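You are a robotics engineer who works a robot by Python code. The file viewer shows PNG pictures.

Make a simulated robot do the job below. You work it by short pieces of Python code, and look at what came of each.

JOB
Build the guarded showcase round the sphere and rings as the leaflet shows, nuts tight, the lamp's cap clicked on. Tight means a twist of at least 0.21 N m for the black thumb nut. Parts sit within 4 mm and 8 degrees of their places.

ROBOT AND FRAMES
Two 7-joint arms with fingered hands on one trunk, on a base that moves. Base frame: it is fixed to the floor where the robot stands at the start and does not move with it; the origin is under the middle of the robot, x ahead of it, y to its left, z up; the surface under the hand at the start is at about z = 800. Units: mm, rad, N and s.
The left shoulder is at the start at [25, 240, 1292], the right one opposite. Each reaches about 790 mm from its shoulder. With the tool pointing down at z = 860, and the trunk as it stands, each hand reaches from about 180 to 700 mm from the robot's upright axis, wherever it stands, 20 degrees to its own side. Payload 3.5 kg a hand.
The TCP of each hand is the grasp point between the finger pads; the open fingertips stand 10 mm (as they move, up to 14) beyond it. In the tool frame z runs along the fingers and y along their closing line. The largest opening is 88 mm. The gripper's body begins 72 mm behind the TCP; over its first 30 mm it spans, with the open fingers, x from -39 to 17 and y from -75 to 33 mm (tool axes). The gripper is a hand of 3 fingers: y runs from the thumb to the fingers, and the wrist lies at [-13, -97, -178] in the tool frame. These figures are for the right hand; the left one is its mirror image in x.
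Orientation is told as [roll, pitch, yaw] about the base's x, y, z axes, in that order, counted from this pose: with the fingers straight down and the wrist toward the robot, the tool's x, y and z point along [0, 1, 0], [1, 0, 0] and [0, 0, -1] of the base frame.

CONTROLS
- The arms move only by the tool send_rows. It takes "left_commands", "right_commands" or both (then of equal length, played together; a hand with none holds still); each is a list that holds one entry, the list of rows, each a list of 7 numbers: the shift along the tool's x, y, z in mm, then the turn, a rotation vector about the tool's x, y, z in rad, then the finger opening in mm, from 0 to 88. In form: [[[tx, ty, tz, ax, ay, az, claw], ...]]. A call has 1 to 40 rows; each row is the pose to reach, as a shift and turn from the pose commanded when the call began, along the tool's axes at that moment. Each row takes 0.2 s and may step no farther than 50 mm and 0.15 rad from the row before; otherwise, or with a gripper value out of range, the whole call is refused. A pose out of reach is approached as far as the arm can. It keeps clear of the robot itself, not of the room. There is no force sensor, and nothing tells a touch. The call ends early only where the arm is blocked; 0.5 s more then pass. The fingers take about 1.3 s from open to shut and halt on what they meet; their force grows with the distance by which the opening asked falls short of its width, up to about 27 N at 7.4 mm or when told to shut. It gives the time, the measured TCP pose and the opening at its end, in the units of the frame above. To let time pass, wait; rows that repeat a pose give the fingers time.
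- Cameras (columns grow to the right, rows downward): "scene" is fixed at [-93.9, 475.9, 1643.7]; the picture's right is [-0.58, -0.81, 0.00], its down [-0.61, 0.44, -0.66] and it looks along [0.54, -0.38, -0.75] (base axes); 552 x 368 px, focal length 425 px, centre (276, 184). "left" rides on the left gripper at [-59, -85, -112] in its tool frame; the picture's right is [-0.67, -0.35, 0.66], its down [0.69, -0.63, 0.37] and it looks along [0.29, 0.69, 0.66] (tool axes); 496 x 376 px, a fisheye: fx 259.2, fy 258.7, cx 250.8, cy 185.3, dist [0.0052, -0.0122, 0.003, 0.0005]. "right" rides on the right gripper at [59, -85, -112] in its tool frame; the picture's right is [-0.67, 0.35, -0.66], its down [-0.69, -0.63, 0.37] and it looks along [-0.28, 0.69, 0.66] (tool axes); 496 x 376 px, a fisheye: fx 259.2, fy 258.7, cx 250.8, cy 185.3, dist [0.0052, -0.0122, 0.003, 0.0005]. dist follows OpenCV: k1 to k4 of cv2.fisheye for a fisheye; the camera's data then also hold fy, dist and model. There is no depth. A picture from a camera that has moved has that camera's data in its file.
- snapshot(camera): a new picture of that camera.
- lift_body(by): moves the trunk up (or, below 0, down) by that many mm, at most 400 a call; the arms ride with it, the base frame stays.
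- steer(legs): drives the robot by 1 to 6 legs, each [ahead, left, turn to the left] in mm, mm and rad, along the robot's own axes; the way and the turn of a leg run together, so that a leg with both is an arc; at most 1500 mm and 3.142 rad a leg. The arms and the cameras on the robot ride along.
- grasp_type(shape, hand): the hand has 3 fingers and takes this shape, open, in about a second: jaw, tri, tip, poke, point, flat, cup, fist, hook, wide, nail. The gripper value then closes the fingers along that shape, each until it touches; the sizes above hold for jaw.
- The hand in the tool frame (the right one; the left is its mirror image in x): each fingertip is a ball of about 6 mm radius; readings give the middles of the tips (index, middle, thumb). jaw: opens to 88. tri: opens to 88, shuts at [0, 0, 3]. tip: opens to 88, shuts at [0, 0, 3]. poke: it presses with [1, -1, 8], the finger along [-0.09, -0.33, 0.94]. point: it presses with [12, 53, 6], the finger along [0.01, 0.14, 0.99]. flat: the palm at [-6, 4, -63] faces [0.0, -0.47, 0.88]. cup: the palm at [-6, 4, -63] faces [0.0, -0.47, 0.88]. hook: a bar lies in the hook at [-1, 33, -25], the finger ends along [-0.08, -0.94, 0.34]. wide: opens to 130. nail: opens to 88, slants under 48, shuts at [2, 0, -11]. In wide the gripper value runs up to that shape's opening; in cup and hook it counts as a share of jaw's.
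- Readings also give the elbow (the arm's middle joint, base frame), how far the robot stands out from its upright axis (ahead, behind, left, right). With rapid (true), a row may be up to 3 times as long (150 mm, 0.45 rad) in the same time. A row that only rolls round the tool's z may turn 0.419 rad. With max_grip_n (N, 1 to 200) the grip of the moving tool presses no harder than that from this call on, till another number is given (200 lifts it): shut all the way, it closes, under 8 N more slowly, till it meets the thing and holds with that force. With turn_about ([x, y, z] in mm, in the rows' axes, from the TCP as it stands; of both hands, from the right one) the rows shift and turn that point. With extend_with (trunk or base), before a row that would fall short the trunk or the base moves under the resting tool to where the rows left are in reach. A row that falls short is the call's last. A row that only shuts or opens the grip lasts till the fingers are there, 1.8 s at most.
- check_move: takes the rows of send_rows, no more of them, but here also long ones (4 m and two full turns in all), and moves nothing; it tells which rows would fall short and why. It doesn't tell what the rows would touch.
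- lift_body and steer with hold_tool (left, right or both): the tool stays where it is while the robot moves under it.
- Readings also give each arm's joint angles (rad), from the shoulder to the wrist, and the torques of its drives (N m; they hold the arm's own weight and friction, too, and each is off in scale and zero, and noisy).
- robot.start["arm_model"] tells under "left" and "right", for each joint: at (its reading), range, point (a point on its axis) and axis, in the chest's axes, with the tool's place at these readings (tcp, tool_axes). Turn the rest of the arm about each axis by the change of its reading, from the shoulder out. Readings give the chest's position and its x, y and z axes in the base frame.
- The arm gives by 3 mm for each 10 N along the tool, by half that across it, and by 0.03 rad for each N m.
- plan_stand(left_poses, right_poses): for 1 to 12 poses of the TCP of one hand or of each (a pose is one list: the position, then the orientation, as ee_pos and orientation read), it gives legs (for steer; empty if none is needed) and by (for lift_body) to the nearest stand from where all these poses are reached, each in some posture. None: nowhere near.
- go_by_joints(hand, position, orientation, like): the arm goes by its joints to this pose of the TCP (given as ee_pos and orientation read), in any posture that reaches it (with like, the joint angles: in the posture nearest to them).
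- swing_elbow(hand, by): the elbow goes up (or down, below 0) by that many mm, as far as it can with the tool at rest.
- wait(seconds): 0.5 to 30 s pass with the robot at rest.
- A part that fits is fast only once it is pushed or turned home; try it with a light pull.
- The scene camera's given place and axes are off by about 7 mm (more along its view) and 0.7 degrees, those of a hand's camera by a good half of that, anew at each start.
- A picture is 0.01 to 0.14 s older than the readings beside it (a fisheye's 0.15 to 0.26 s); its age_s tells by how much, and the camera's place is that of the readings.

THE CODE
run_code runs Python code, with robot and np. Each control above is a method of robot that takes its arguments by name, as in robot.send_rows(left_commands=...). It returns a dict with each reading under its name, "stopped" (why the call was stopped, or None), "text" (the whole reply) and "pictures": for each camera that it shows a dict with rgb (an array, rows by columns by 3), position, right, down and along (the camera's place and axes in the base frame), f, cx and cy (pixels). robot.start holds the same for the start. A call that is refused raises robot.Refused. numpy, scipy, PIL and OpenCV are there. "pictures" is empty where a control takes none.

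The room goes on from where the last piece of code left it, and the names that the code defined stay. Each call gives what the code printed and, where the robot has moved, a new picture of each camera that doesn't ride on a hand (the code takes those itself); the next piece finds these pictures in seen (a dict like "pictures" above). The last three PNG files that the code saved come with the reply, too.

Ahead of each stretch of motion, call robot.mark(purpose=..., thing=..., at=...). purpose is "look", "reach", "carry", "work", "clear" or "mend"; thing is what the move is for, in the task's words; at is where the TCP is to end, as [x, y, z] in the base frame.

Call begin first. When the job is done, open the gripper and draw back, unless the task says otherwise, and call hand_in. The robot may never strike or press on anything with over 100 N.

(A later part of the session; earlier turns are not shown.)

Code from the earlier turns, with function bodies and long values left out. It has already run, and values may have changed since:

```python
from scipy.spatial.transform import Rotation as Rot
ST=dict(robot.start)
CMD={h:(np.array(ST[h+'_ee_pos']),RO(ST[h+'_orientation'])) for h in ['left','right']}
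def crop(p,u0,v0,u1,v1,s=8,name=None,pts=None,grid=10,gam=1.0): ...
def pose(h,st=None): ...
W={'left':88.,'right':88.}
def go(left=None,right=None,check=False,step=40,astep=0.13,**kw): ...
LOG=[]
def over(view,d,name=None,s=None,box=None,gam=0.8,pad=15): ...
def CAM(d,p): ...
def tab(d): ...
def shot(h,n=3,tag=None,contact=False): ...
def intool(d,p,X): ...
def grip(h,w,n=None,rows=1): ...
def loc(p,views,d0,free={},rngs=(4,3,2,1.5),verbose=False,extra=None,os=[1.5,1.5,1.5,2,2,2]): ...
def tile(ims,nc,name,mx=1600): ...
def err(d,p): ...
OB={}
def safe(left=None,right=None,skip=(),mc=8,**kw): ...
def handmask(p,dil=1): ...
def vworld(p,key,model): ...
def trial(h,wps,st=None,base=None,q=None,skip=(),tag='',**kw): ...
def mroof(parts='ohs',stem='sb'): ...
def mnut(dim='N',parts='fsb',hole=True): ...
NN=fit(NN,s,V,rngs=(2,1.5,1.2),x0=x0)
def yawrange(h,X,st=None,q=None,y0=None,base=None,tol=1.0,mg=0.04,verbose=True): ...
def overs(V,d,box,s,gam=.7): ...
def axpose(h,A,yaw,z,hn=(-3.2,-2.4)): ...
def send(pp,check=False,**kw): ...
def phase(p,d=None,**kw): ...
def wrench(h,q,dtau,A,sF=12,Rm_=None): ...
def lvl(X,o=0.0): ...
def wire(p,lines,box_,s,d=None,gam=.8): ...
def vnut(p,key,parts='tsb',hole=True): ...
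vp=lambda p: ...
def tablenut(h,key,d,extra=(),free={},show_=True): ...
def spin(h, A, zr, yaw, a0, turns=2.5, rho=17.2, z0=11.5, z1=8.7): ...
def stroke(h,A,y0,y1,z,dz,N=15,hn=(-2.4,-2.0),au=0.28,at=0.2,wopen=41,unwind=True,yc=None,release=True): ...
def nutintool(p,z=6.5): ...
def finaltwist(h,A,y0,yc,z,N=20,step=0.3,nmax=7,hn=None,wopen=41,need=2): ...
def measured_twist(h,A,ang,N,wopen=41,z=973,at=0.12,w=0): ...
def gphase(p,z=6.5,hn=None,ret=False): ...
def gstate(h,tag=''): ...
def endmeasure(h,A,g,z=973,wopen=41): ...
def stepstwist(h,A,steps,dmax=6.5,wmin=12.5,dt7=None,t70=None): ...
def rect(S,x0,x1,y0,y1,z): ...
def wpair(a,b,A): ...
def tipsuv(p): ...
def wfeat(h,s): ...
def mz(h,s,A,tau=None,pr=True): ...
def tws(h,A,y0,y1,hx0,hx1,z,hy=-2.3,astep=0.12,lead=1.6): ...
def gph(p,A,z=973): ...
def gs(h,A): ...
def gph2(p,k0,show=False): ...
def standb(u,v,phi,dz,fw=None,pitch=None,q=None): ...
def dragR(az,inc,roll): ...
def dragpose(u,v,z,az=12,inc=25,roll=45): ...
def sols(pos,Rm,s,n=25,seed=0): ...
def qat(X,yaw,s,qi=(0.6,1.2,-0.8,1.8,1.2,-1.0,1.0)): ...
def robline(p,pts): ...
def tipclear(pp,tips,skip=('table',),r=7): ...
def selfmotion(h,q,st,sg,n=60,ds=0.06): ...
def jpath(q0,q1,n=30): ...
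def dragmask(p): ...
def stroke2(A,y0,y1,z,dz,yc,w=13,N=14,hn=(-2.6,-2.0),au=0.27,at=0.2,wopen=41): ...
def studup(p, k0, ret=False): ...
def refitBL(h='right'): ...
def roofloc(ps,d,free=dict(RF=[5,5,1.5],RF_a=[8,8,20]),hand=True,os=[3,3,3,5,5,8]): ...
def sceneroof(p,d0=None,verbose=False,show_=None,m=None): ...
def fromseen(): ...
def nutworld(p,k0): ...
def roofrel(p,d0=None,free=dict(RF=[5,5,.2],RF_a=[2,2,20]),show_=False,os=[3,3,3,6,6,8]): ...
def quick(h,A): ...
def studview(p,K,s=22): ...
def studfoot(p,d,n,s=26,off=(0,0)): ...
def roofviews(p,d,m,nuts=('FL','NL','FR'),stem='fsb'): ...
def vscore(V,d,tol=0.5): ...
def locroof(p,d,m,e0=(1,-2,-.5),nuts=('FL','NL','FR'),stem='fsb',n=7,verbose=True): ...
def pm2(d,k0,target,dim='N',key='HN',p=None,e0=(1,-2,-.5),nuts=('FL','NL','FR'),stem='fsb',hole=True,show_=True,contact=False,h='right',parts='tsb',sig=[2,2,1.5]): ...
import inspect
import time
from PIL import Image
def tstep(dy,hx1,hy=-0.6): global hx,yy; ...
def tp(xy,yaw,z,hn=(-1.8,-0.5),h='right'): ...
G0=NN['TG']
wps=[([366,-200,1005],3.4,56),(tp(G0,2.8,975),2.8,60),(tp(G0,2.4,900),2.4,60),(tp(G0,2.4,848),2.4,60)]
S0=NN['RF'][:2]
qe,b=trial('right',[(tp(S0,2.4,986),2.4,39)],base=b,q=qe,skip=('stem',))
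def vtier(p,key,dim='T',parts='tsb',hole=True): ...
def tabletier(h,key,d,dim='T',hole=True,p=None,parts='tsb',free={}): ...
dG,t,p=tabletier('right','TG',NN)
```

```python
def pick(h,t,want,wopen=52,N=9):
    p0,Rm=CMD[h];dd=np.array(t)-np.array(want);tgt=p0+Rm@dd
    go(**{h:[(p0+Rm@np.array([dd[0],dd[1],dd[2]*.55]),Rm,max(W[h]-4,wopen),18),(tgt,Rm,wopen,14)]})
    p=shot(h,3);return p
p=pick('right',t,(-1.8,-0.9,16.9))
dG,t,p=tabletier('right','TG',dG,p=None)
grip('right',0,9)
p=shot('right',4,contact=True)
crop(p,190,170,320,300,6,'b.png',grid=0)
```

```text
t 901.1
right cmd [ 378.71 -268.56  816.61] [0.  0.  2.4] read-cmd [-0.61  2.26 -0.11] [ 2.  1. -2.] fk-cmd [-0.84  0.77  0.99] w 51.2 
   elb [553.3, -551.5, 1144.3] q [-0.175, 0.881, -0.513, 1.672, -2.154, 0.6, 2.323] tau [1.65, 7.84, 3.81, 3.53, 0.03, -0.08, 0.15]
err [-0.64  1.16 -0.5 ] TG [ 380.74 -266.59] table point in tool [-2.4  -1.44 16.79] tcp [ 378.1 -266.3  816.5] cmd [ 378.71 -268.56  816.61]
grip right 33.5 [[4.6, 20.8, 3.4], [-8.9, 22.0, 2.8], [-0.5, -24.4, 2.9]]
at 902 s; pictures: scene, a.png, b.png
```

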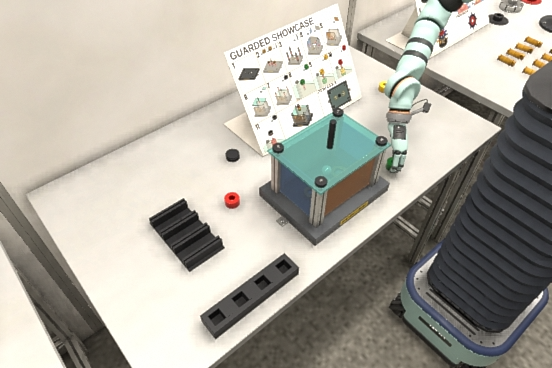

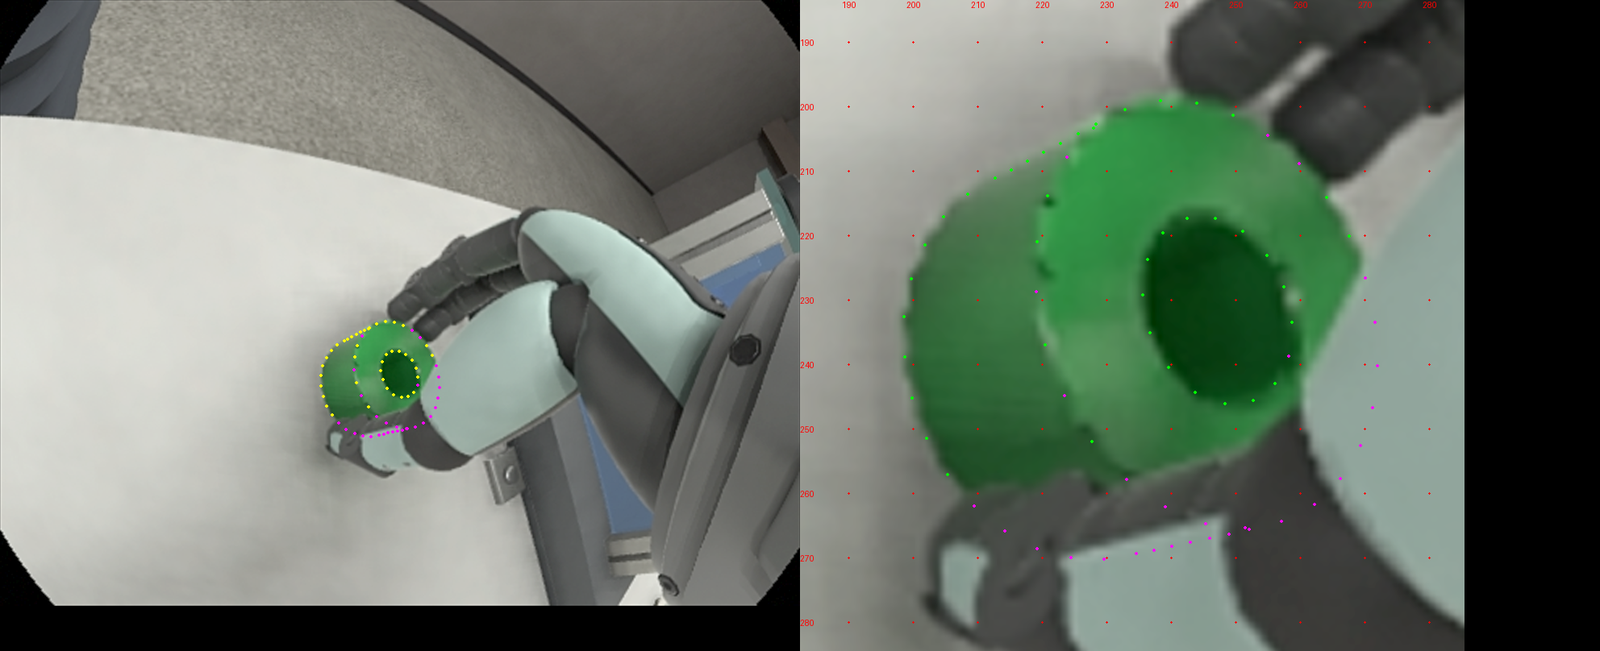

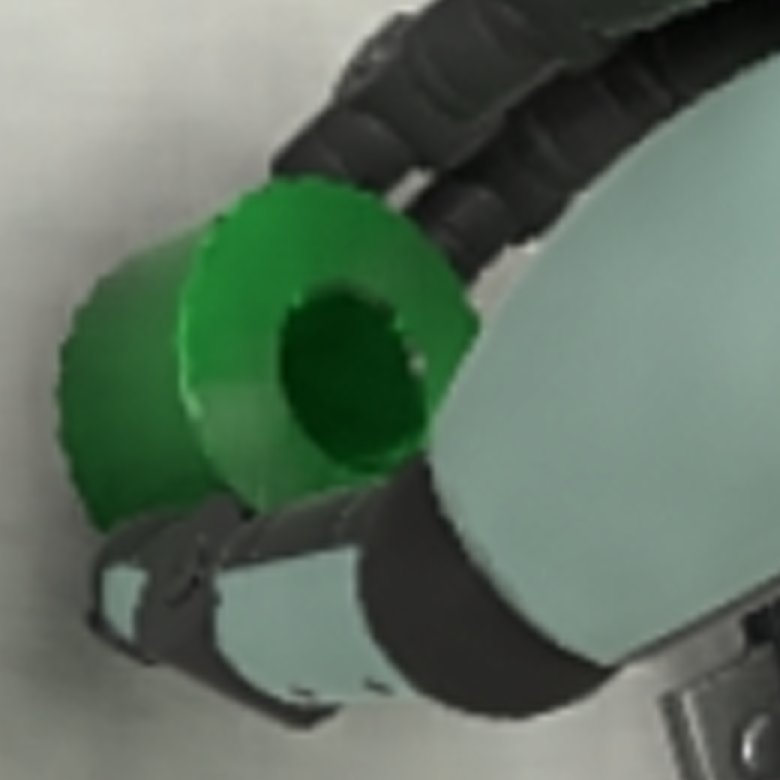

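```python
robot.mark(purpose='carry',thing='green tier',at=[float(S0[0]),float(S0[1]),986.0])
OB.pop('green',None)
c0=CMD['right'][0]
hn=(-2.3,-1.3)
wps=[(c0+[0,0,25],2.4,0,20),(tp(G0,2.4,985),2.4,0),([396,-185,1062],2.4,0),(tp(S0+[0,-25],2.4,1080,hn),2.4,0),(tp(S0,2.4,1070,hn),2.4,0,20)]
safe(right=wps,skip=('table','stem'))
time.sleep(.4)
stemtop=lambda d:d['RF']+Rot.from_rotvec(np.array(d['RF_a'])/1000).apply([0,0,78.])
dd,c,Rq=pm2(NN,(-2.3,-1.3,16.8),stemtop,dim='T',key='HT',e0=(1,-1,-.5),nuts=('FL','NL','FR','NR'),stem='sb')
print(dd['RF'],NN['RF'])
```

```text
13 rows: every row is in reach
  right elbow z min 1150 end [ 567.63 -384.1  1245.63] q [ 0.53  1.11 -0.46  1.48 -1.95  1.24  2.23] | clear {}
t 906.0
right cmd [ 416.78  -49.56 1070.  ] [0.  0.  2.4] read-cmd [-0.48 -0.64  0.  ] [ 2.  1. -2.] fk-cmd [-0.66 -0.54  1.86] w 30.8 
   elb [571.2, -385.5, 1245.8] q [0.515, 1.115, -0.442, 1.503, -1.96, 1.237, 2.244] tau [8.78, 11.09, 5.97, 1.97, 0.15, -0.2, 0.1]
  loc [(127, [-1.3, 0.7, -0.4]), (127, [-1.3, 0.7, -0.4]), (127, [-1.3, 0.7, -0.4]), (127, [-1.3, 0.7, -0.4])]
err [-1.27  0.67 -0.39] in tool [-3.9  -1.5  16.33] [ 14. -14.] | bottom - target [ 0.19  2.04 10.3 ] tilt [-21.  -3.]
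[419.29 -48.74 964.99] [419.29 -48.74 964.99]
at 906 s; pictures: scene, a.png
```

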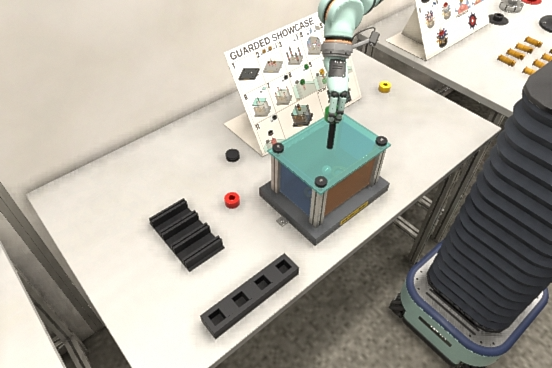

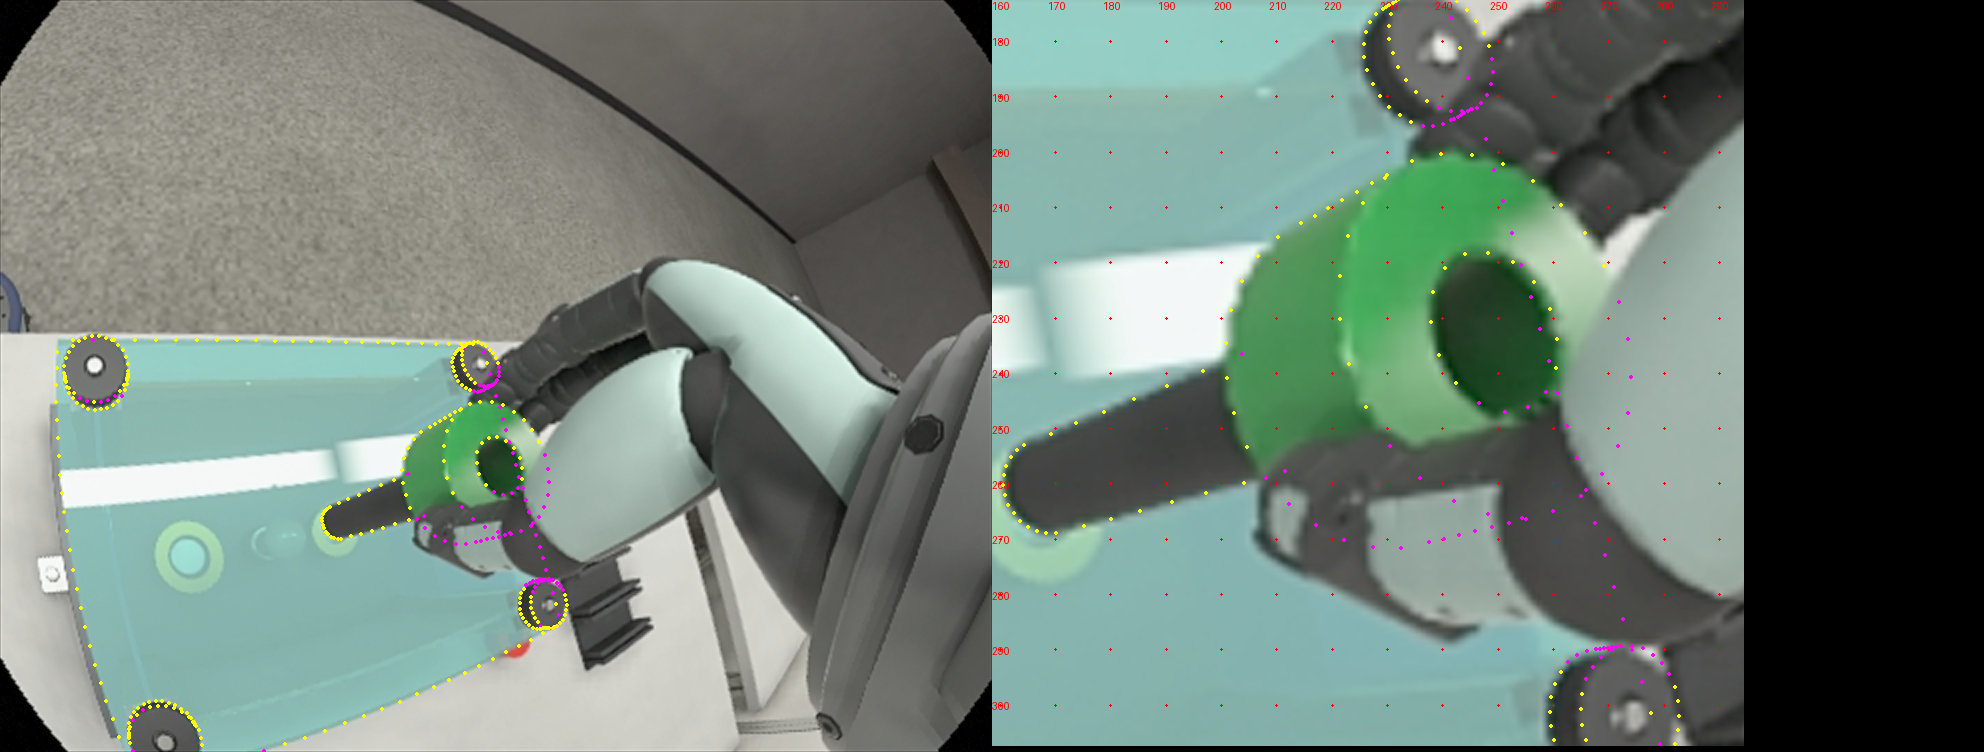

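```python
def scenepart(c,Rq,dim='T',d0=None,name='a.png'):
    s=shot('scene',8);_,_,d=sceneroof(s,d0);cam=CAM(d,s);top=stemtop(d);cc=c-stemtop(dd)+top
    d['K']=cc.copy();d['K_a']=np.zeros(3)
    def v(d):
        cam=CAM(d,s);return cam,mnut(dim,'sb',False)(d,cam,d['K'],Rq)
    Vs=vworld(s,'RF',mroof('','tsb'))
    im0=overs([v,Vs],d,(315,92,355,152),14)
    crop(s,315,92,355,152,14,grid=0).save('b.png');im0.save(name)
    return d,s,v
try:
    ds,s,v=scenepart(c,Rq)
except Exception as e:
    import traceback;traceback.print_exc()
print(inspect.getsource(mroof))
```

```text
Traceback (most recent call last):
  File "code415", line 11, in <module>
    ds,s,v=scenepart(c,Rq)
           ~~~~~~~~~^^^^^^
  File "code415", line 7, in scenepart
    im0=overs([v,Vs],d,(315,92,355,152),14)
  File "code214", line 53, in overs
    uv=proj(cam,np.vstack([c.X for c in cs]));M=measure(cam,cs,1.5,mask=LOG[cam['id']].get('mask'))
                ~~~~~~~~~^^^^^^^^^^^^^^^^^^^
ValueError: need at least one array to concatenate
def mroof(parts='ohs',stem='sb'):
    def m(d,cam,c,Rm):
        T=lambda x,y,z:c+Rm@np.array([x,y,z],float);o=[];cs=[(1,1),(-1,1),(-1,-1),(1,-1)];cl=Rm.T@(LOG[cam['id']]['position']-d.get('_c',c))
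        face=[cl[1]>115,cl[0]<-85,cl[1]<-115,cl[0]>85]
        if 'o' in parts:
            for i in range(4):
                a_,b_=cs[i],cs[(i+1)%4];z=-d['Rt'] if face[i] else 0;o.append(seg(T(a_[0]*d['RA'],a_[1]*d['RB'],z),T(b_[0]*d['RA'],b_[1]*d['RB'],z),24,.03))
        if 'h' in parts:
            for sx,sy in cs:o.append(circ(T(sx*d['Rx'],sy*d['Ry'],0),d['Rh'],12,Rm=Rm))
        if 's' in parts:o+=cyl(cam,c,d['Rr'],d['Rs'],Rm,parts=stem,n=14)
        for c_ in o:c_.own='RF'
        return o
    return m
at 906 s; pictures: none, as the robot has not moved
```

```python
def scenepart(off,Rq=np.eye(3),dim='T',name='a.png'):
    s=shot('scene',8);m=np.zeros(s['rgb'].shape[:2],bool);m[60:118,318:352]=True
    _,_,d=sceneroof(s,m=m);LOG[s['id']]['mask']=np.zeros_like(m);d['K']=stemtop(d)+off
    def v(d):
        cam=CAM(d,s);return cam,mnut(dim,'sb',False)(d,cam,d['K'],Rq)
    Vs=vworld(s,'RF',mroof('s','tsb'))
    tile([overs([v,Vs],d,(315,92,355,152),14),crop(s,315,92,355,152,14,grid=0)],2,name)
    return d,s,v
ds,s,v=scenepart(c-stemtop(dd),Rq)
```

```text
at 906 s; pictures: a.png
```

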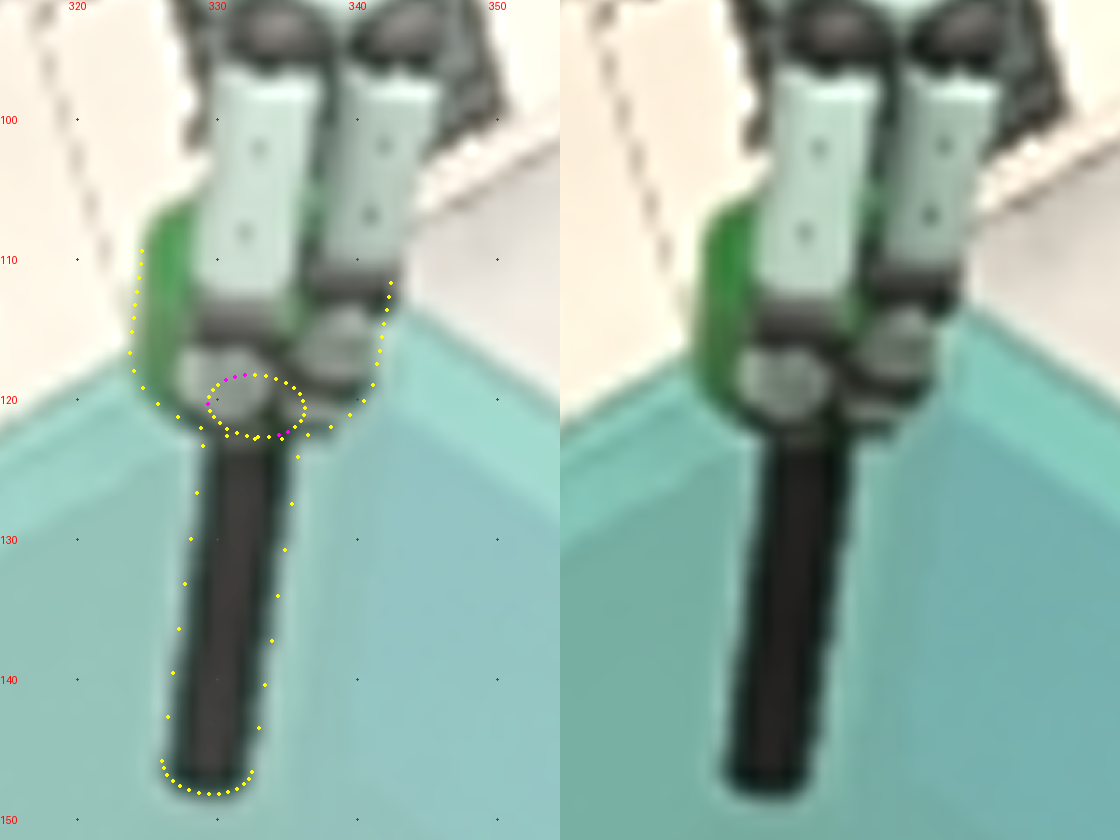

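```python
def nudge(h,dv,w=None,n=2,**kw):
    p0,Rm=CMD[h];dv=np.array(dv,float);rows=[]
    for k in range(1,n+1):
        a=k/n;rows.append((p0+dv*[min(1,a*1.6),min(1,a*1.6),a],Rm,W[h] if w is None else float(w)))
    return send({h:rows},**kw)
nudge('right',(-0.2,-2.0,-7));time.sleep(.4)
dd,c,Rq=pm2(NN,dd['HT'],stemtop,dim='T',key='HT',e0=(-1,0.5,-.5),nuts=('FL','NL','FR','NR'),stem='sb')
tau0=np.array(ST['right_joint torques']);print(tau0,dd['_p']['tcp'],CMD['right'][0])
```

```text
loc [(128, [-0.3, 0.1, 0.6]), (127, [-0.4, 0.1, 0.6]), (127, [-0.3, 0.1, 0.6]), (127, [-0.3, 0.1, 0.6])]
err [-0.33  0.08  0.61] in tool [-3.94 -1.57 16.31] [ 18. -16.] | bottom - target [ 0.94 -0.54  4.31] tilt [-22.  -3.]
[ 9.66 10.15  5.47  1.65  0.21 -0.15  0.07] [ 415.2  -50.1 1062.5] [ 416.58  -51.56 1063.  ]
at 907 s; pictures: scene, a.png
```

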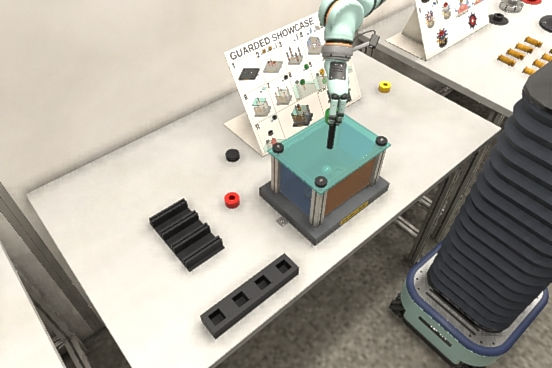

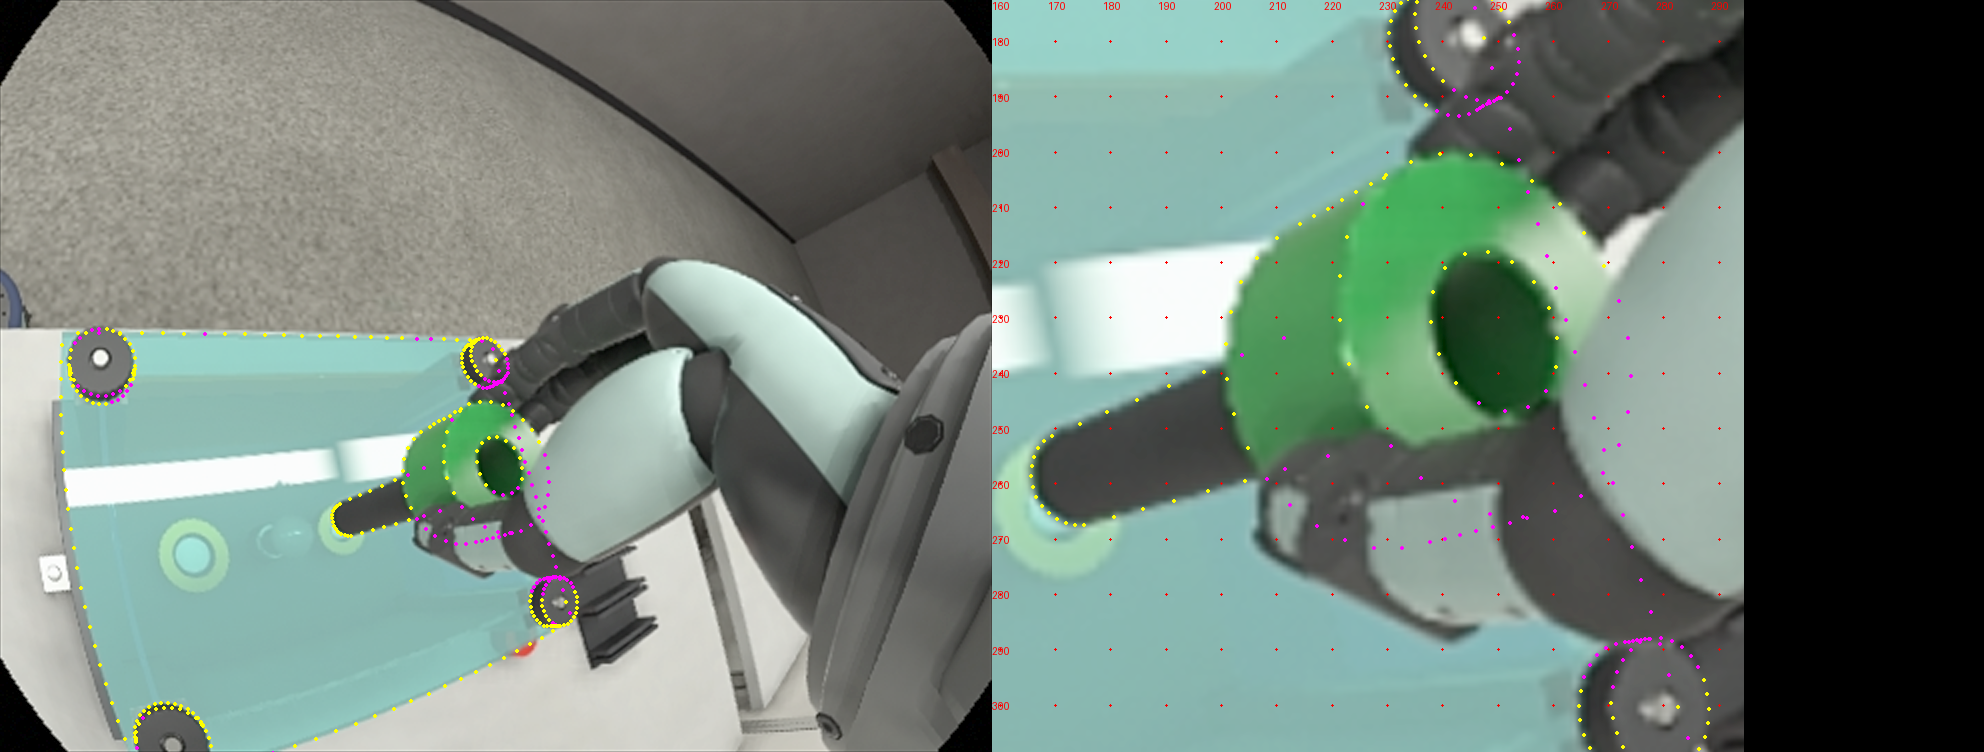

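```python
nudge('right',(-0.6,0.3,-10),n=4);time.sleep(.3)
dd,c,Rq=pm2(NN,dd['HT'],stemtop,dim='T',key='HT',e0=(-1,0.5,0),nuts=('FL','NL','FR','NR'),stem='sb',contact=True)
print(np.array(ST['right_joint torques'])-tau0,dd['_p']['tcp'],CMD['right'][0],ST['right_width'])
wrench('right',ST['right_joint angles'],np.array(ST['right_joint torques'])-tau0,c)
```

```text
loc [(124, [-0.4, -0.3, 0.0]), (123, [-0.4, -0.4, -0.0]), (123, [-0.4, -0.4, -0.0]), (123, [-0.4, -0.4, -0.0])]
err [-0.37 -0.33  0.01] in tool [-3.98 -1.8  16.05] [ 0. 66.] | bottom - target [ 0.48 -0.77 -6.04] tilt [48. 46.]
[-0.93  0.57  0.09  0.23 -0.11  0.04 -0.02] [ 416.   -51.1 1052.7] [ 415.98  -51.26 1053.  ] 26.6
  hand pushes with [ 0.79 -0.62  0.09 -0.03 -0.01  0.01] ± [0.54 0.06]
at 908 s; pictures: scene, a.png
```

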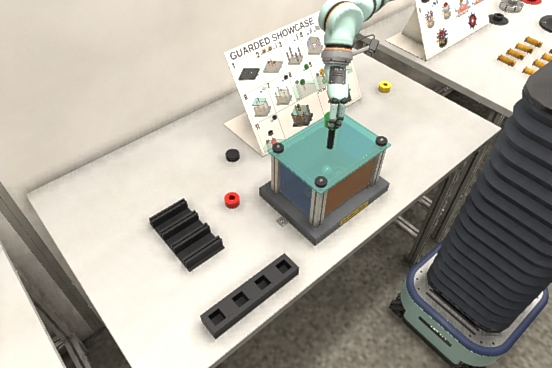

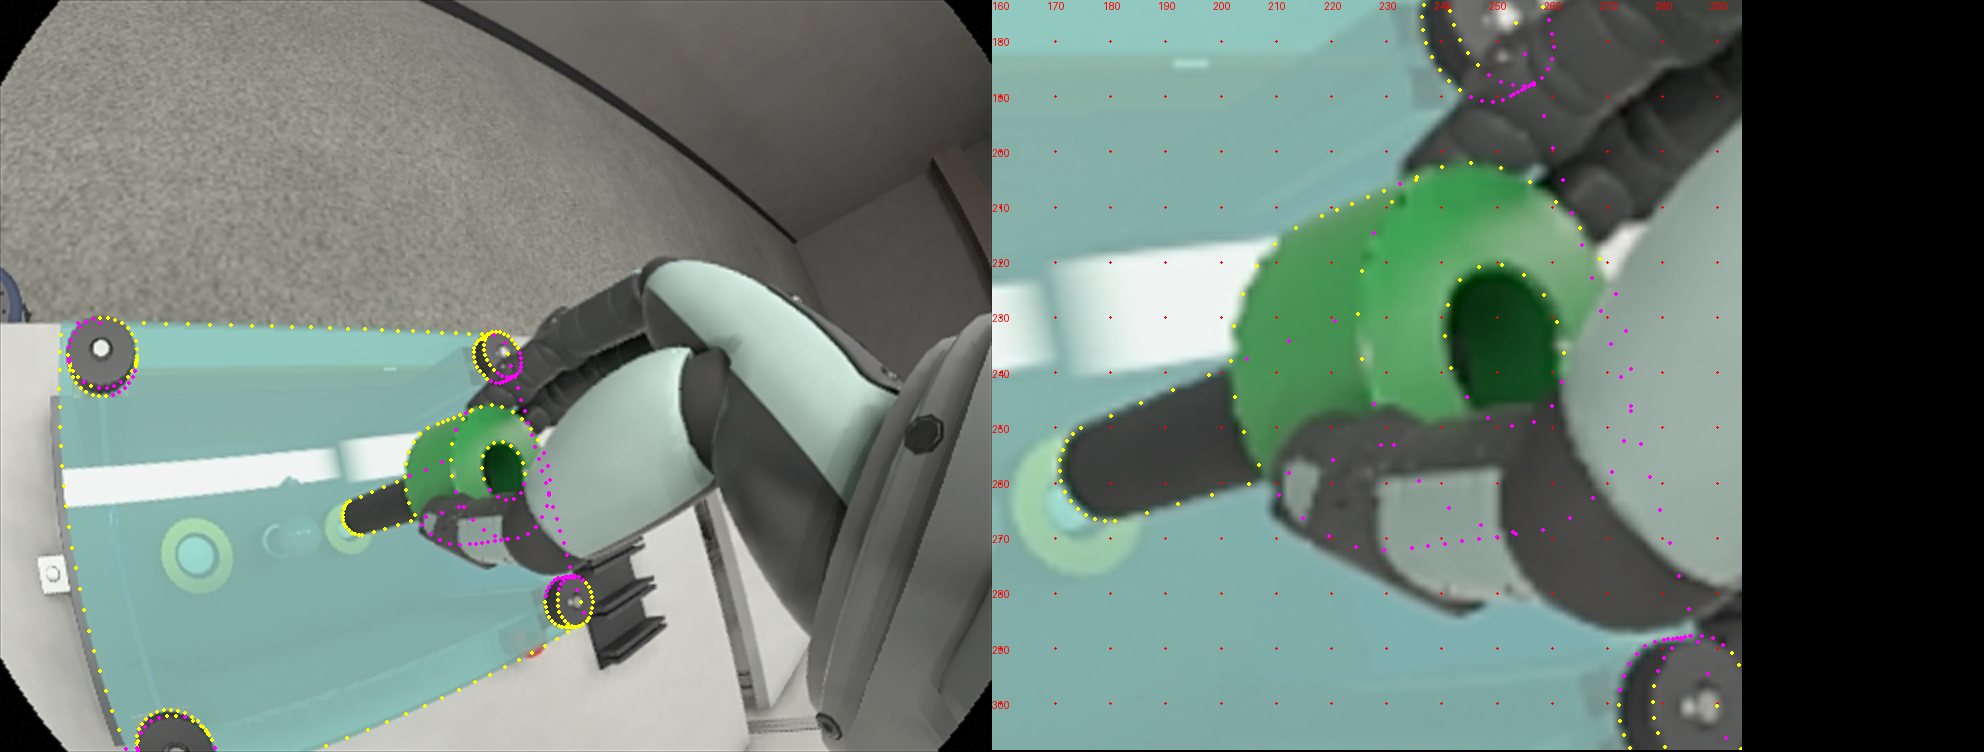

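```python
print(ST['right_fingertips'])
nudge('right',(-0.9,0.0,-22),n=4)
print(ST['right_width'],ST['right_fingertips'],pose('right')[0]-CMD['right'][0])
x=wrench('right',ST['right_joint angles'],np.array(ST['right_joint torques'])-tau0,c)
time.sleep(.3)
dd,c,Rq=pm2(NN,dd['HT'],stemtop,dim='T',key='HT',e0=(-1,0.5,0),nuts=('FL','NL','FR','NR'),stem='sb',contact=True,hole=False)
```

```text
[[5.3, 16.3, 2.6], [-10.3, 19.1, 3.1], [0.7, -21.1, 1.9]]
25.3 [[5.3, 16.3, 2.6], [-10.3, 19.1, 3.1], [0.0, -20.6, 2.4]] [-1.08  0.76 -0.7 ]
  hand pushes with [-0.03 -0.62 -1.41 -0.   -0.02 -0.04] ± [0.56 0.06]
  loc [(98, [-0.3, -0.3, -0.1]), (97, [-0.3, -0.3, -0.1]), (97, [-0.3, -0.3, -0.1]), (97, [-0.3, -0.3, -0.1])]
err [-0.29 -0.27 -0.15] in tool [-4.12 -2.72 15.25] [15. 14.] | bottom - target [  0.53  -1.27 -27.37] tilt [-4. 19.]
at 909 s; pictures: scene, a.png
```

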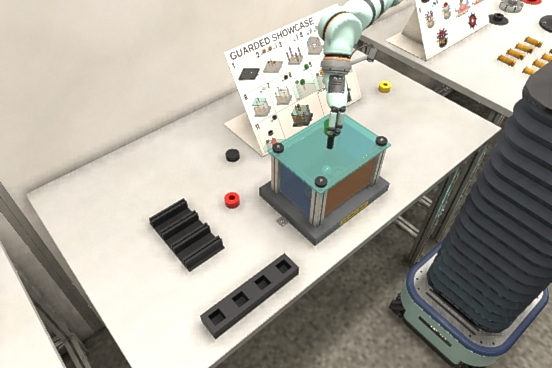

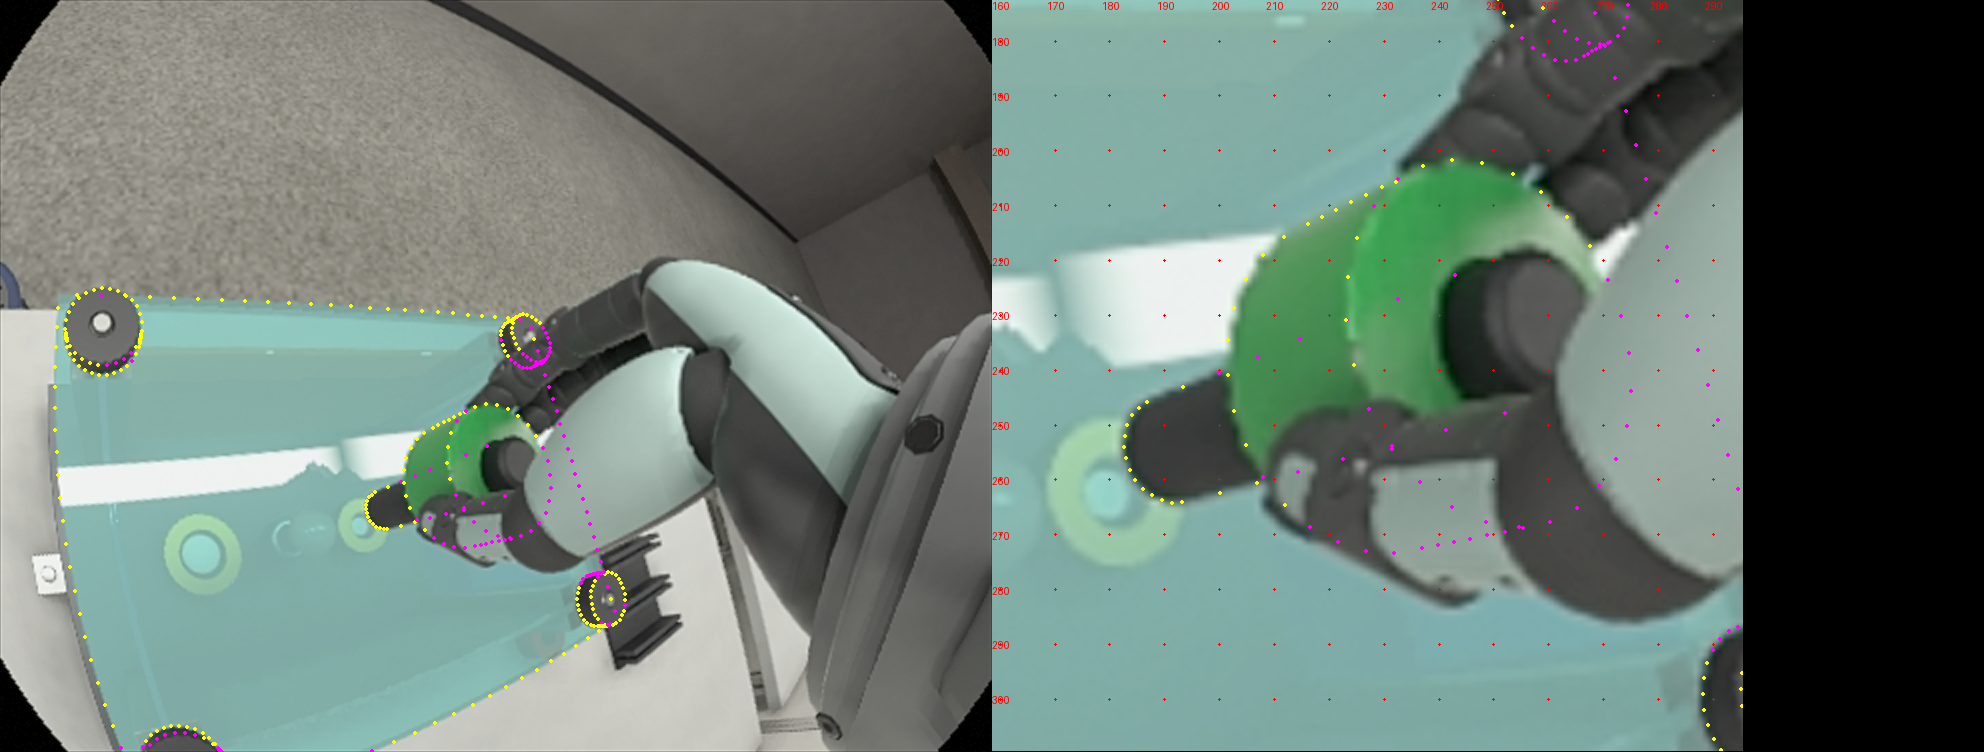

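```python
nudge('right',(-0.3,0.3,-38),n=4)
nudge('right',(0,0,-7.5),n=2)
print(ST['right_width'],ST['right_fingertips'],pose('right')[0]-CMD['right'][0],CMD['right'][0])
x=wrench('right',ST['right_joint angles'],np.array(ST['right_joint torques'])-tau0,c)
grip('right',56,200);time.sleep(.4)
p=shot('right',4);Image.fromarray(p['rgb']).resize((992,752),Image.LANCZOS).save('a.png')
Y0=NN['TY']
for ya in (2.2,2.4,2.6):
    c0=CMD['right'][0]
    wps=[(np.r_[c0[:2],1062],2.4,58,30),([450,-130,1072],2.4,58),([560,-400,1000],ya,60),(tp(Y0,ya,900,(-3,-1.2)),ya,60),(tp(Y0,ya,848,(-3,-1.2)),ya,60)]
    qe,b=trial('right',wps,skip=('stem',))
    qe,b=trial('right',[(tp(Y0,ya,816),ya,60)],base=b,q=qe,skip=('yellow','table'))
```

```text
25.9 [[5.3, 16.3, 2.6], [-10.3, 19.1, 3.1], [0.2, -20.8, 3.7]] [-0.58  0.16 -1.1 ] [414.78 -50.96 985.5 ]
  hand pushes with [ 0.96  1.71 -1.29  0.07 -0.03 -0.05] ± [0.58 0.06]
grip right 56.1 [[4.7, 32.4, 2.5], [-10.4, 34.2, 3.9], [-0.3, -34.8, 3.1]]
 19 rows; max err 0.5 at 15 sw 356 511 margins [0.07 1.2  2.08 0.47 0.9  1.64 0.71] maxstep 0.22
  right elbow z min 1210 end [ 543.91 -713.23 1209.87] q [-0.82  0.8   0.29  1.24 -1.39  1.14  0.92] | clear {}
 1 rows; max err 0.2 at 0 sw 532 532 margins [0.44 1.17 2.33 1.06 1.47 1.7  2.18] maxstep 0
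  right elbow z min 1187 end [ 540.67 -693.7  1186.54] q [-0.72  0.77  0.24  1.09 -1.39  1.16  0.82] | clear {}
 19 rows; max err 0.5 at 17 sw 368 520 margins [0.1  1.2  2.08 0.52 0.9  1.61 0.73] maxstep 0.21
  right elbow z min 1211 end [ 558.55 -695.23 1214.2 ] q [-0.78  0.87  0.22  1.18 -1.4   1.25  0.72] | clear {}
 1 rows; max err 0.3 at 0 sw 540 540 margins [0.49 1.24 2.41 0.99 1.45 1.59 2.37] maxstep 0
  right elbow z min 1190 end [ 554.39 -674.77 1189.94] q [-0.67  0.84  0.16  1.02 -1.41  1.27  0.63] | clear {}
 19 rows; max err 0.5 at 16 sw 378 527 margins [0.14 1.2  2.08 0.57 0.9  1.52 0.73] maxstep 0.2
  right elbow z min 1211 end [ 571.47 -676.33 1218.6 ] q [-0.73  0.94  0.13  1.13 -1.41  1.35  0.55] | clear {}
 1 rows; max err 0.3 at 0 sw 547 547 margins [0.54 1.3  2.5  0.93 1.43 1.49 2.55] maxstep 0
  right elbow z min 1193 end [ 565.92 -655.28 1193.09] q [-0.61  0.9   0.06  0.96 -1.43  1.37  0.46] | clear {}
at 913 s; pictures: scene, a.png
```

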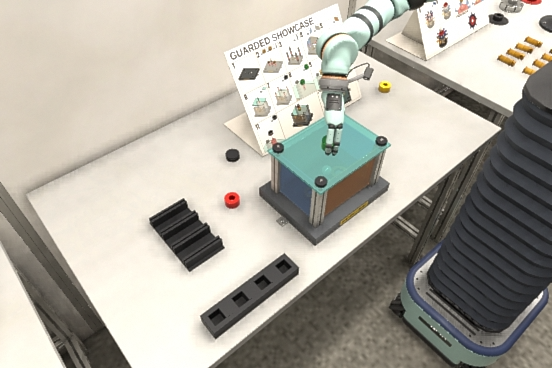

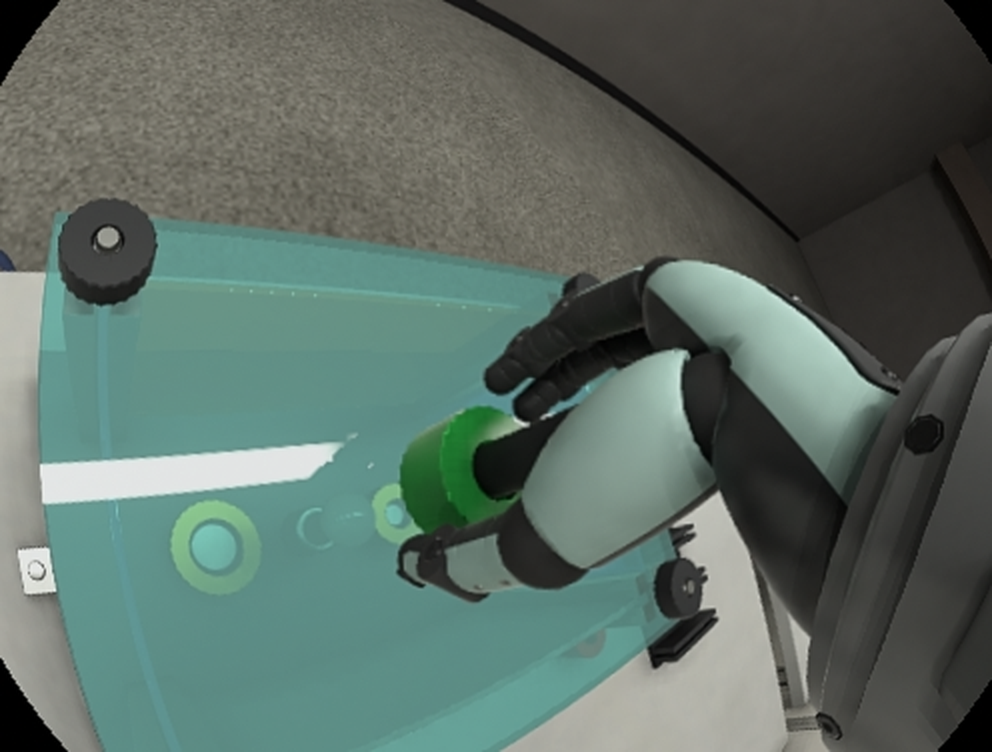

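```python
robot.mark(purpose='reach',thing='yellow tier',at=[float(Y0[0]),float(Y0[1]),816.0])
c0=CMD['right'][0];ya=2.7
wps=[(np.r_[c0[:2],1062],2.4,58,30),([450,-130,1068],2.5,58),([565,-400,965],ya,60),(tp(Y0,ya,885,(-3,-1.2)),ya,60),(tp(Y0,ya,848,(-3,-1.2)),ya,60)]
qe,b=trial('right',wps,skip=('stem',))
safe(right=wps,skip=('stem',))
time.sleep(.4)
dY,t,p=tabletier('right','TY',NN)
```

```text
19 rows; max err 0.5 at 5 sw 397 530 margins [0.24 1.21 2.08 0.65 0.9  1.49 0.77] maxstep 0.18
  right elbow z min 1211 end [ 579.68 -664.97 1224.12] q [-0.7   0.99  0.05  1.1  -1.38  1.37  0.46] | clear {}
19 rows: every row is in reach
  right elbow z min 1211 end [ 579.68 -664.97 1224.12] q [-0.7   0.99  0.05  1.1  -1.38  1.37  0.46] | clear {}
t 917.0
right cmd [ 652.61 -509.44  848.  ] [0.  0.  2.7] read-cmd [ 1.49 -0.06 -1.7 ] [ 5.  1. -0.] fk-cmd [ 0.71 -2.85  0.01] w 60.3 
   elb [580.2, -661.7, 1225.3] q [-0.7, 0.997, 0.04, 1.094, -1.368, 1.363, 0.445] tau [-4.66, 11.35, 3.43, 0.07, 0.1, 0.27, 0.12]
err [ 1.21  0.05 -2.26] TY [ 655.02 -507.82] table point in tool [-1.84 -0.49 46.42] tcp [ 654.1 -509.5  846.3] cmd [ 652.61 -509.44  848.  ]
at 917 s; pictures: scene, a.png
```

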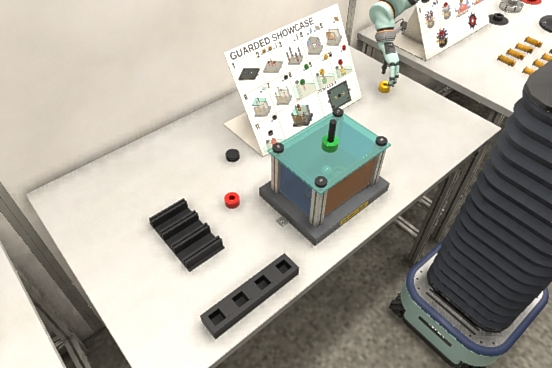

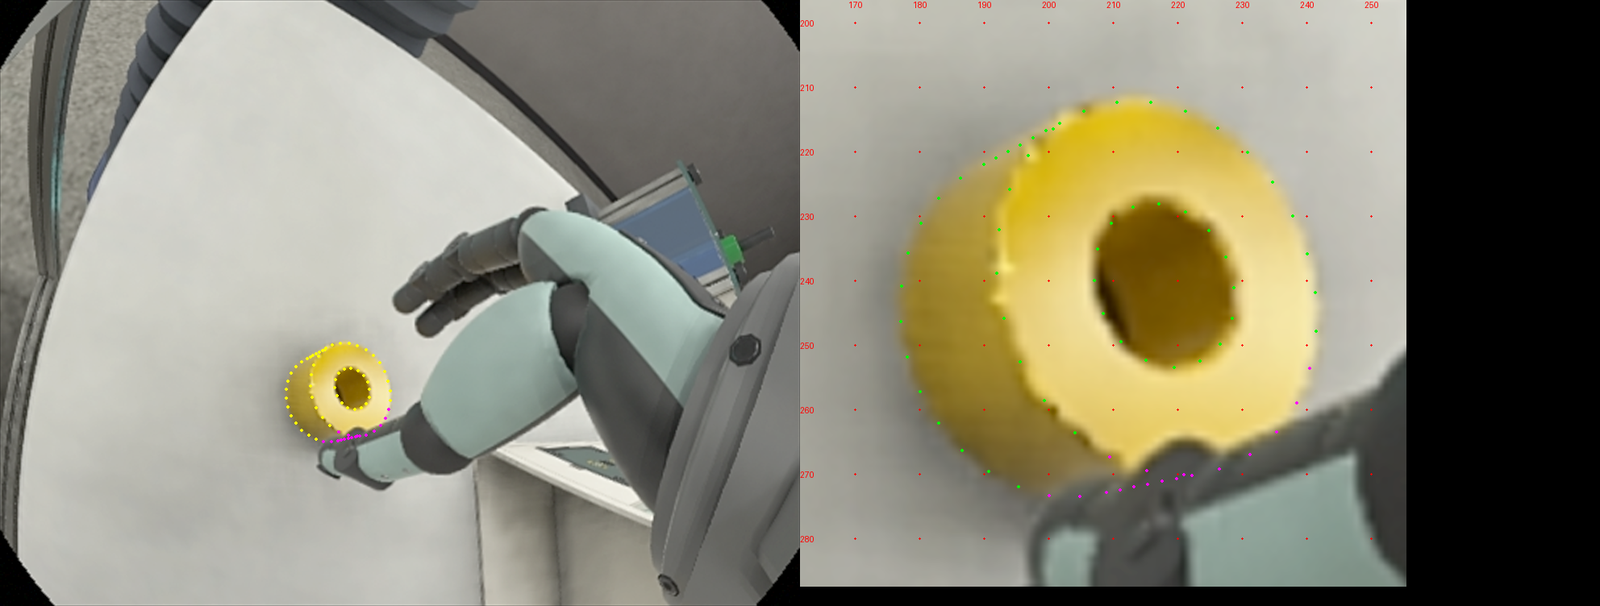

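```python
p=pick('right',t,(-2.2,-1.0,15.5))
dY,t,p=tabletier('right','TY',dY)
grip('right',30,6)
robot.mark(purpose='carry',thing='yellow tier',at=[float(S0[0]),float(S0[1]),1003.0])
OB.pop('yellow',None)
c0=CMD['right'][0];hn=(-2.8,-1.3)
wps=[(c0+[0,0,25],2.7,30,20),(c0+[-10,15,75],2.7,30),([565,-400,975],2.7,30),([450,-140,1075],2.45,30),(tp(S0+[5,-20],2.4,1076,hn),2.4,30),(tp(S0,2.4,1066,hn),2.4,30,20)]
assert ST['right_width']>31
safe(right=wps,skip=('table','stem'))
time.sleep(.4);print(ST['right_fingertips'])
dd,c,Rq=pm2(NN,(-2.8,-1.3,t[2]),stemtop,dim='T',key='HT',e0=(-.5,0,0),nuts=('FL','NL','FR','NR'),stem='s')
```

```text
t 918.6
right cmd [ 651.99 -509.54  817.08] [0.  0.  2.7] read-cmd [-0.99  0.04 -1.48] [ 4. -1. -0.] fk-cmd [-0.84 -2.58 -0.15] w 52.2 
   elb [574.3, -645.2, 1199.3] q [-0.592, 0.949, -0.028, 0.953, -1.388, 1.375, 0.372] tau [-3.76, 11.79, 2.99, -0.11, 0.16, 0.31, 0.12]
err [-0.19  0.16 -1.04] TY [ 654.18 -507.12] table point in tool [-3.01 -1.17 16.73] tcp [ 651.  -509.5  815.6] cmd [ 651.99 -509.54  817.08]
grip right 33.5 [[5.2, 21.6, 2.4], [-9.8, 23.9, 3.3], [0.3, -24.4, 3.4]]
18 rows: every row is in reach
  right elbow z min 1208 end [ 570.6  -383.35 1255.89] q [ 0.56  1.14 -0.54  1.47 -1.89  1.17  2.25] | clear {}
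t 924.7
right cmd [ 416.44  -49.93 1066.  ] [0.  0.  2.4] read-cmd [-1.34  0.73 -0.7 ] [-6. -0.  3.] fk-cmd [-0.68 -1.05  1.46] w 33.9 
   elb [570.8, -385.5, 1252.6] q [0.534, 1.133, -0.497, 1.494, -1.916, 1.197, 2.25] tau [9.05, 10.82, 5.9, 1.75, 0.2, -0.16, 0.12]
[[5.1, 21.0, 3.1], [-9.4, 21.5, 2.7], [-0.2, -24.7, 2.1]]
  loc [(119, [-1.1, 0.9, -0.8]), (119, [-1.1, 0.9, -0.8]), (119, [-1.1, 0.9, -0.8]), (119, [-1.1, 0.9, -0.8])]
err [-1.05  0.86 -0.79] in tool [-2.53 -1.26 15.33] [-17.   5.] | bottom - target [-1.08  0.95  6.89] tilt [17. -4.]
at 925 s; pictures: scene, a.png
```

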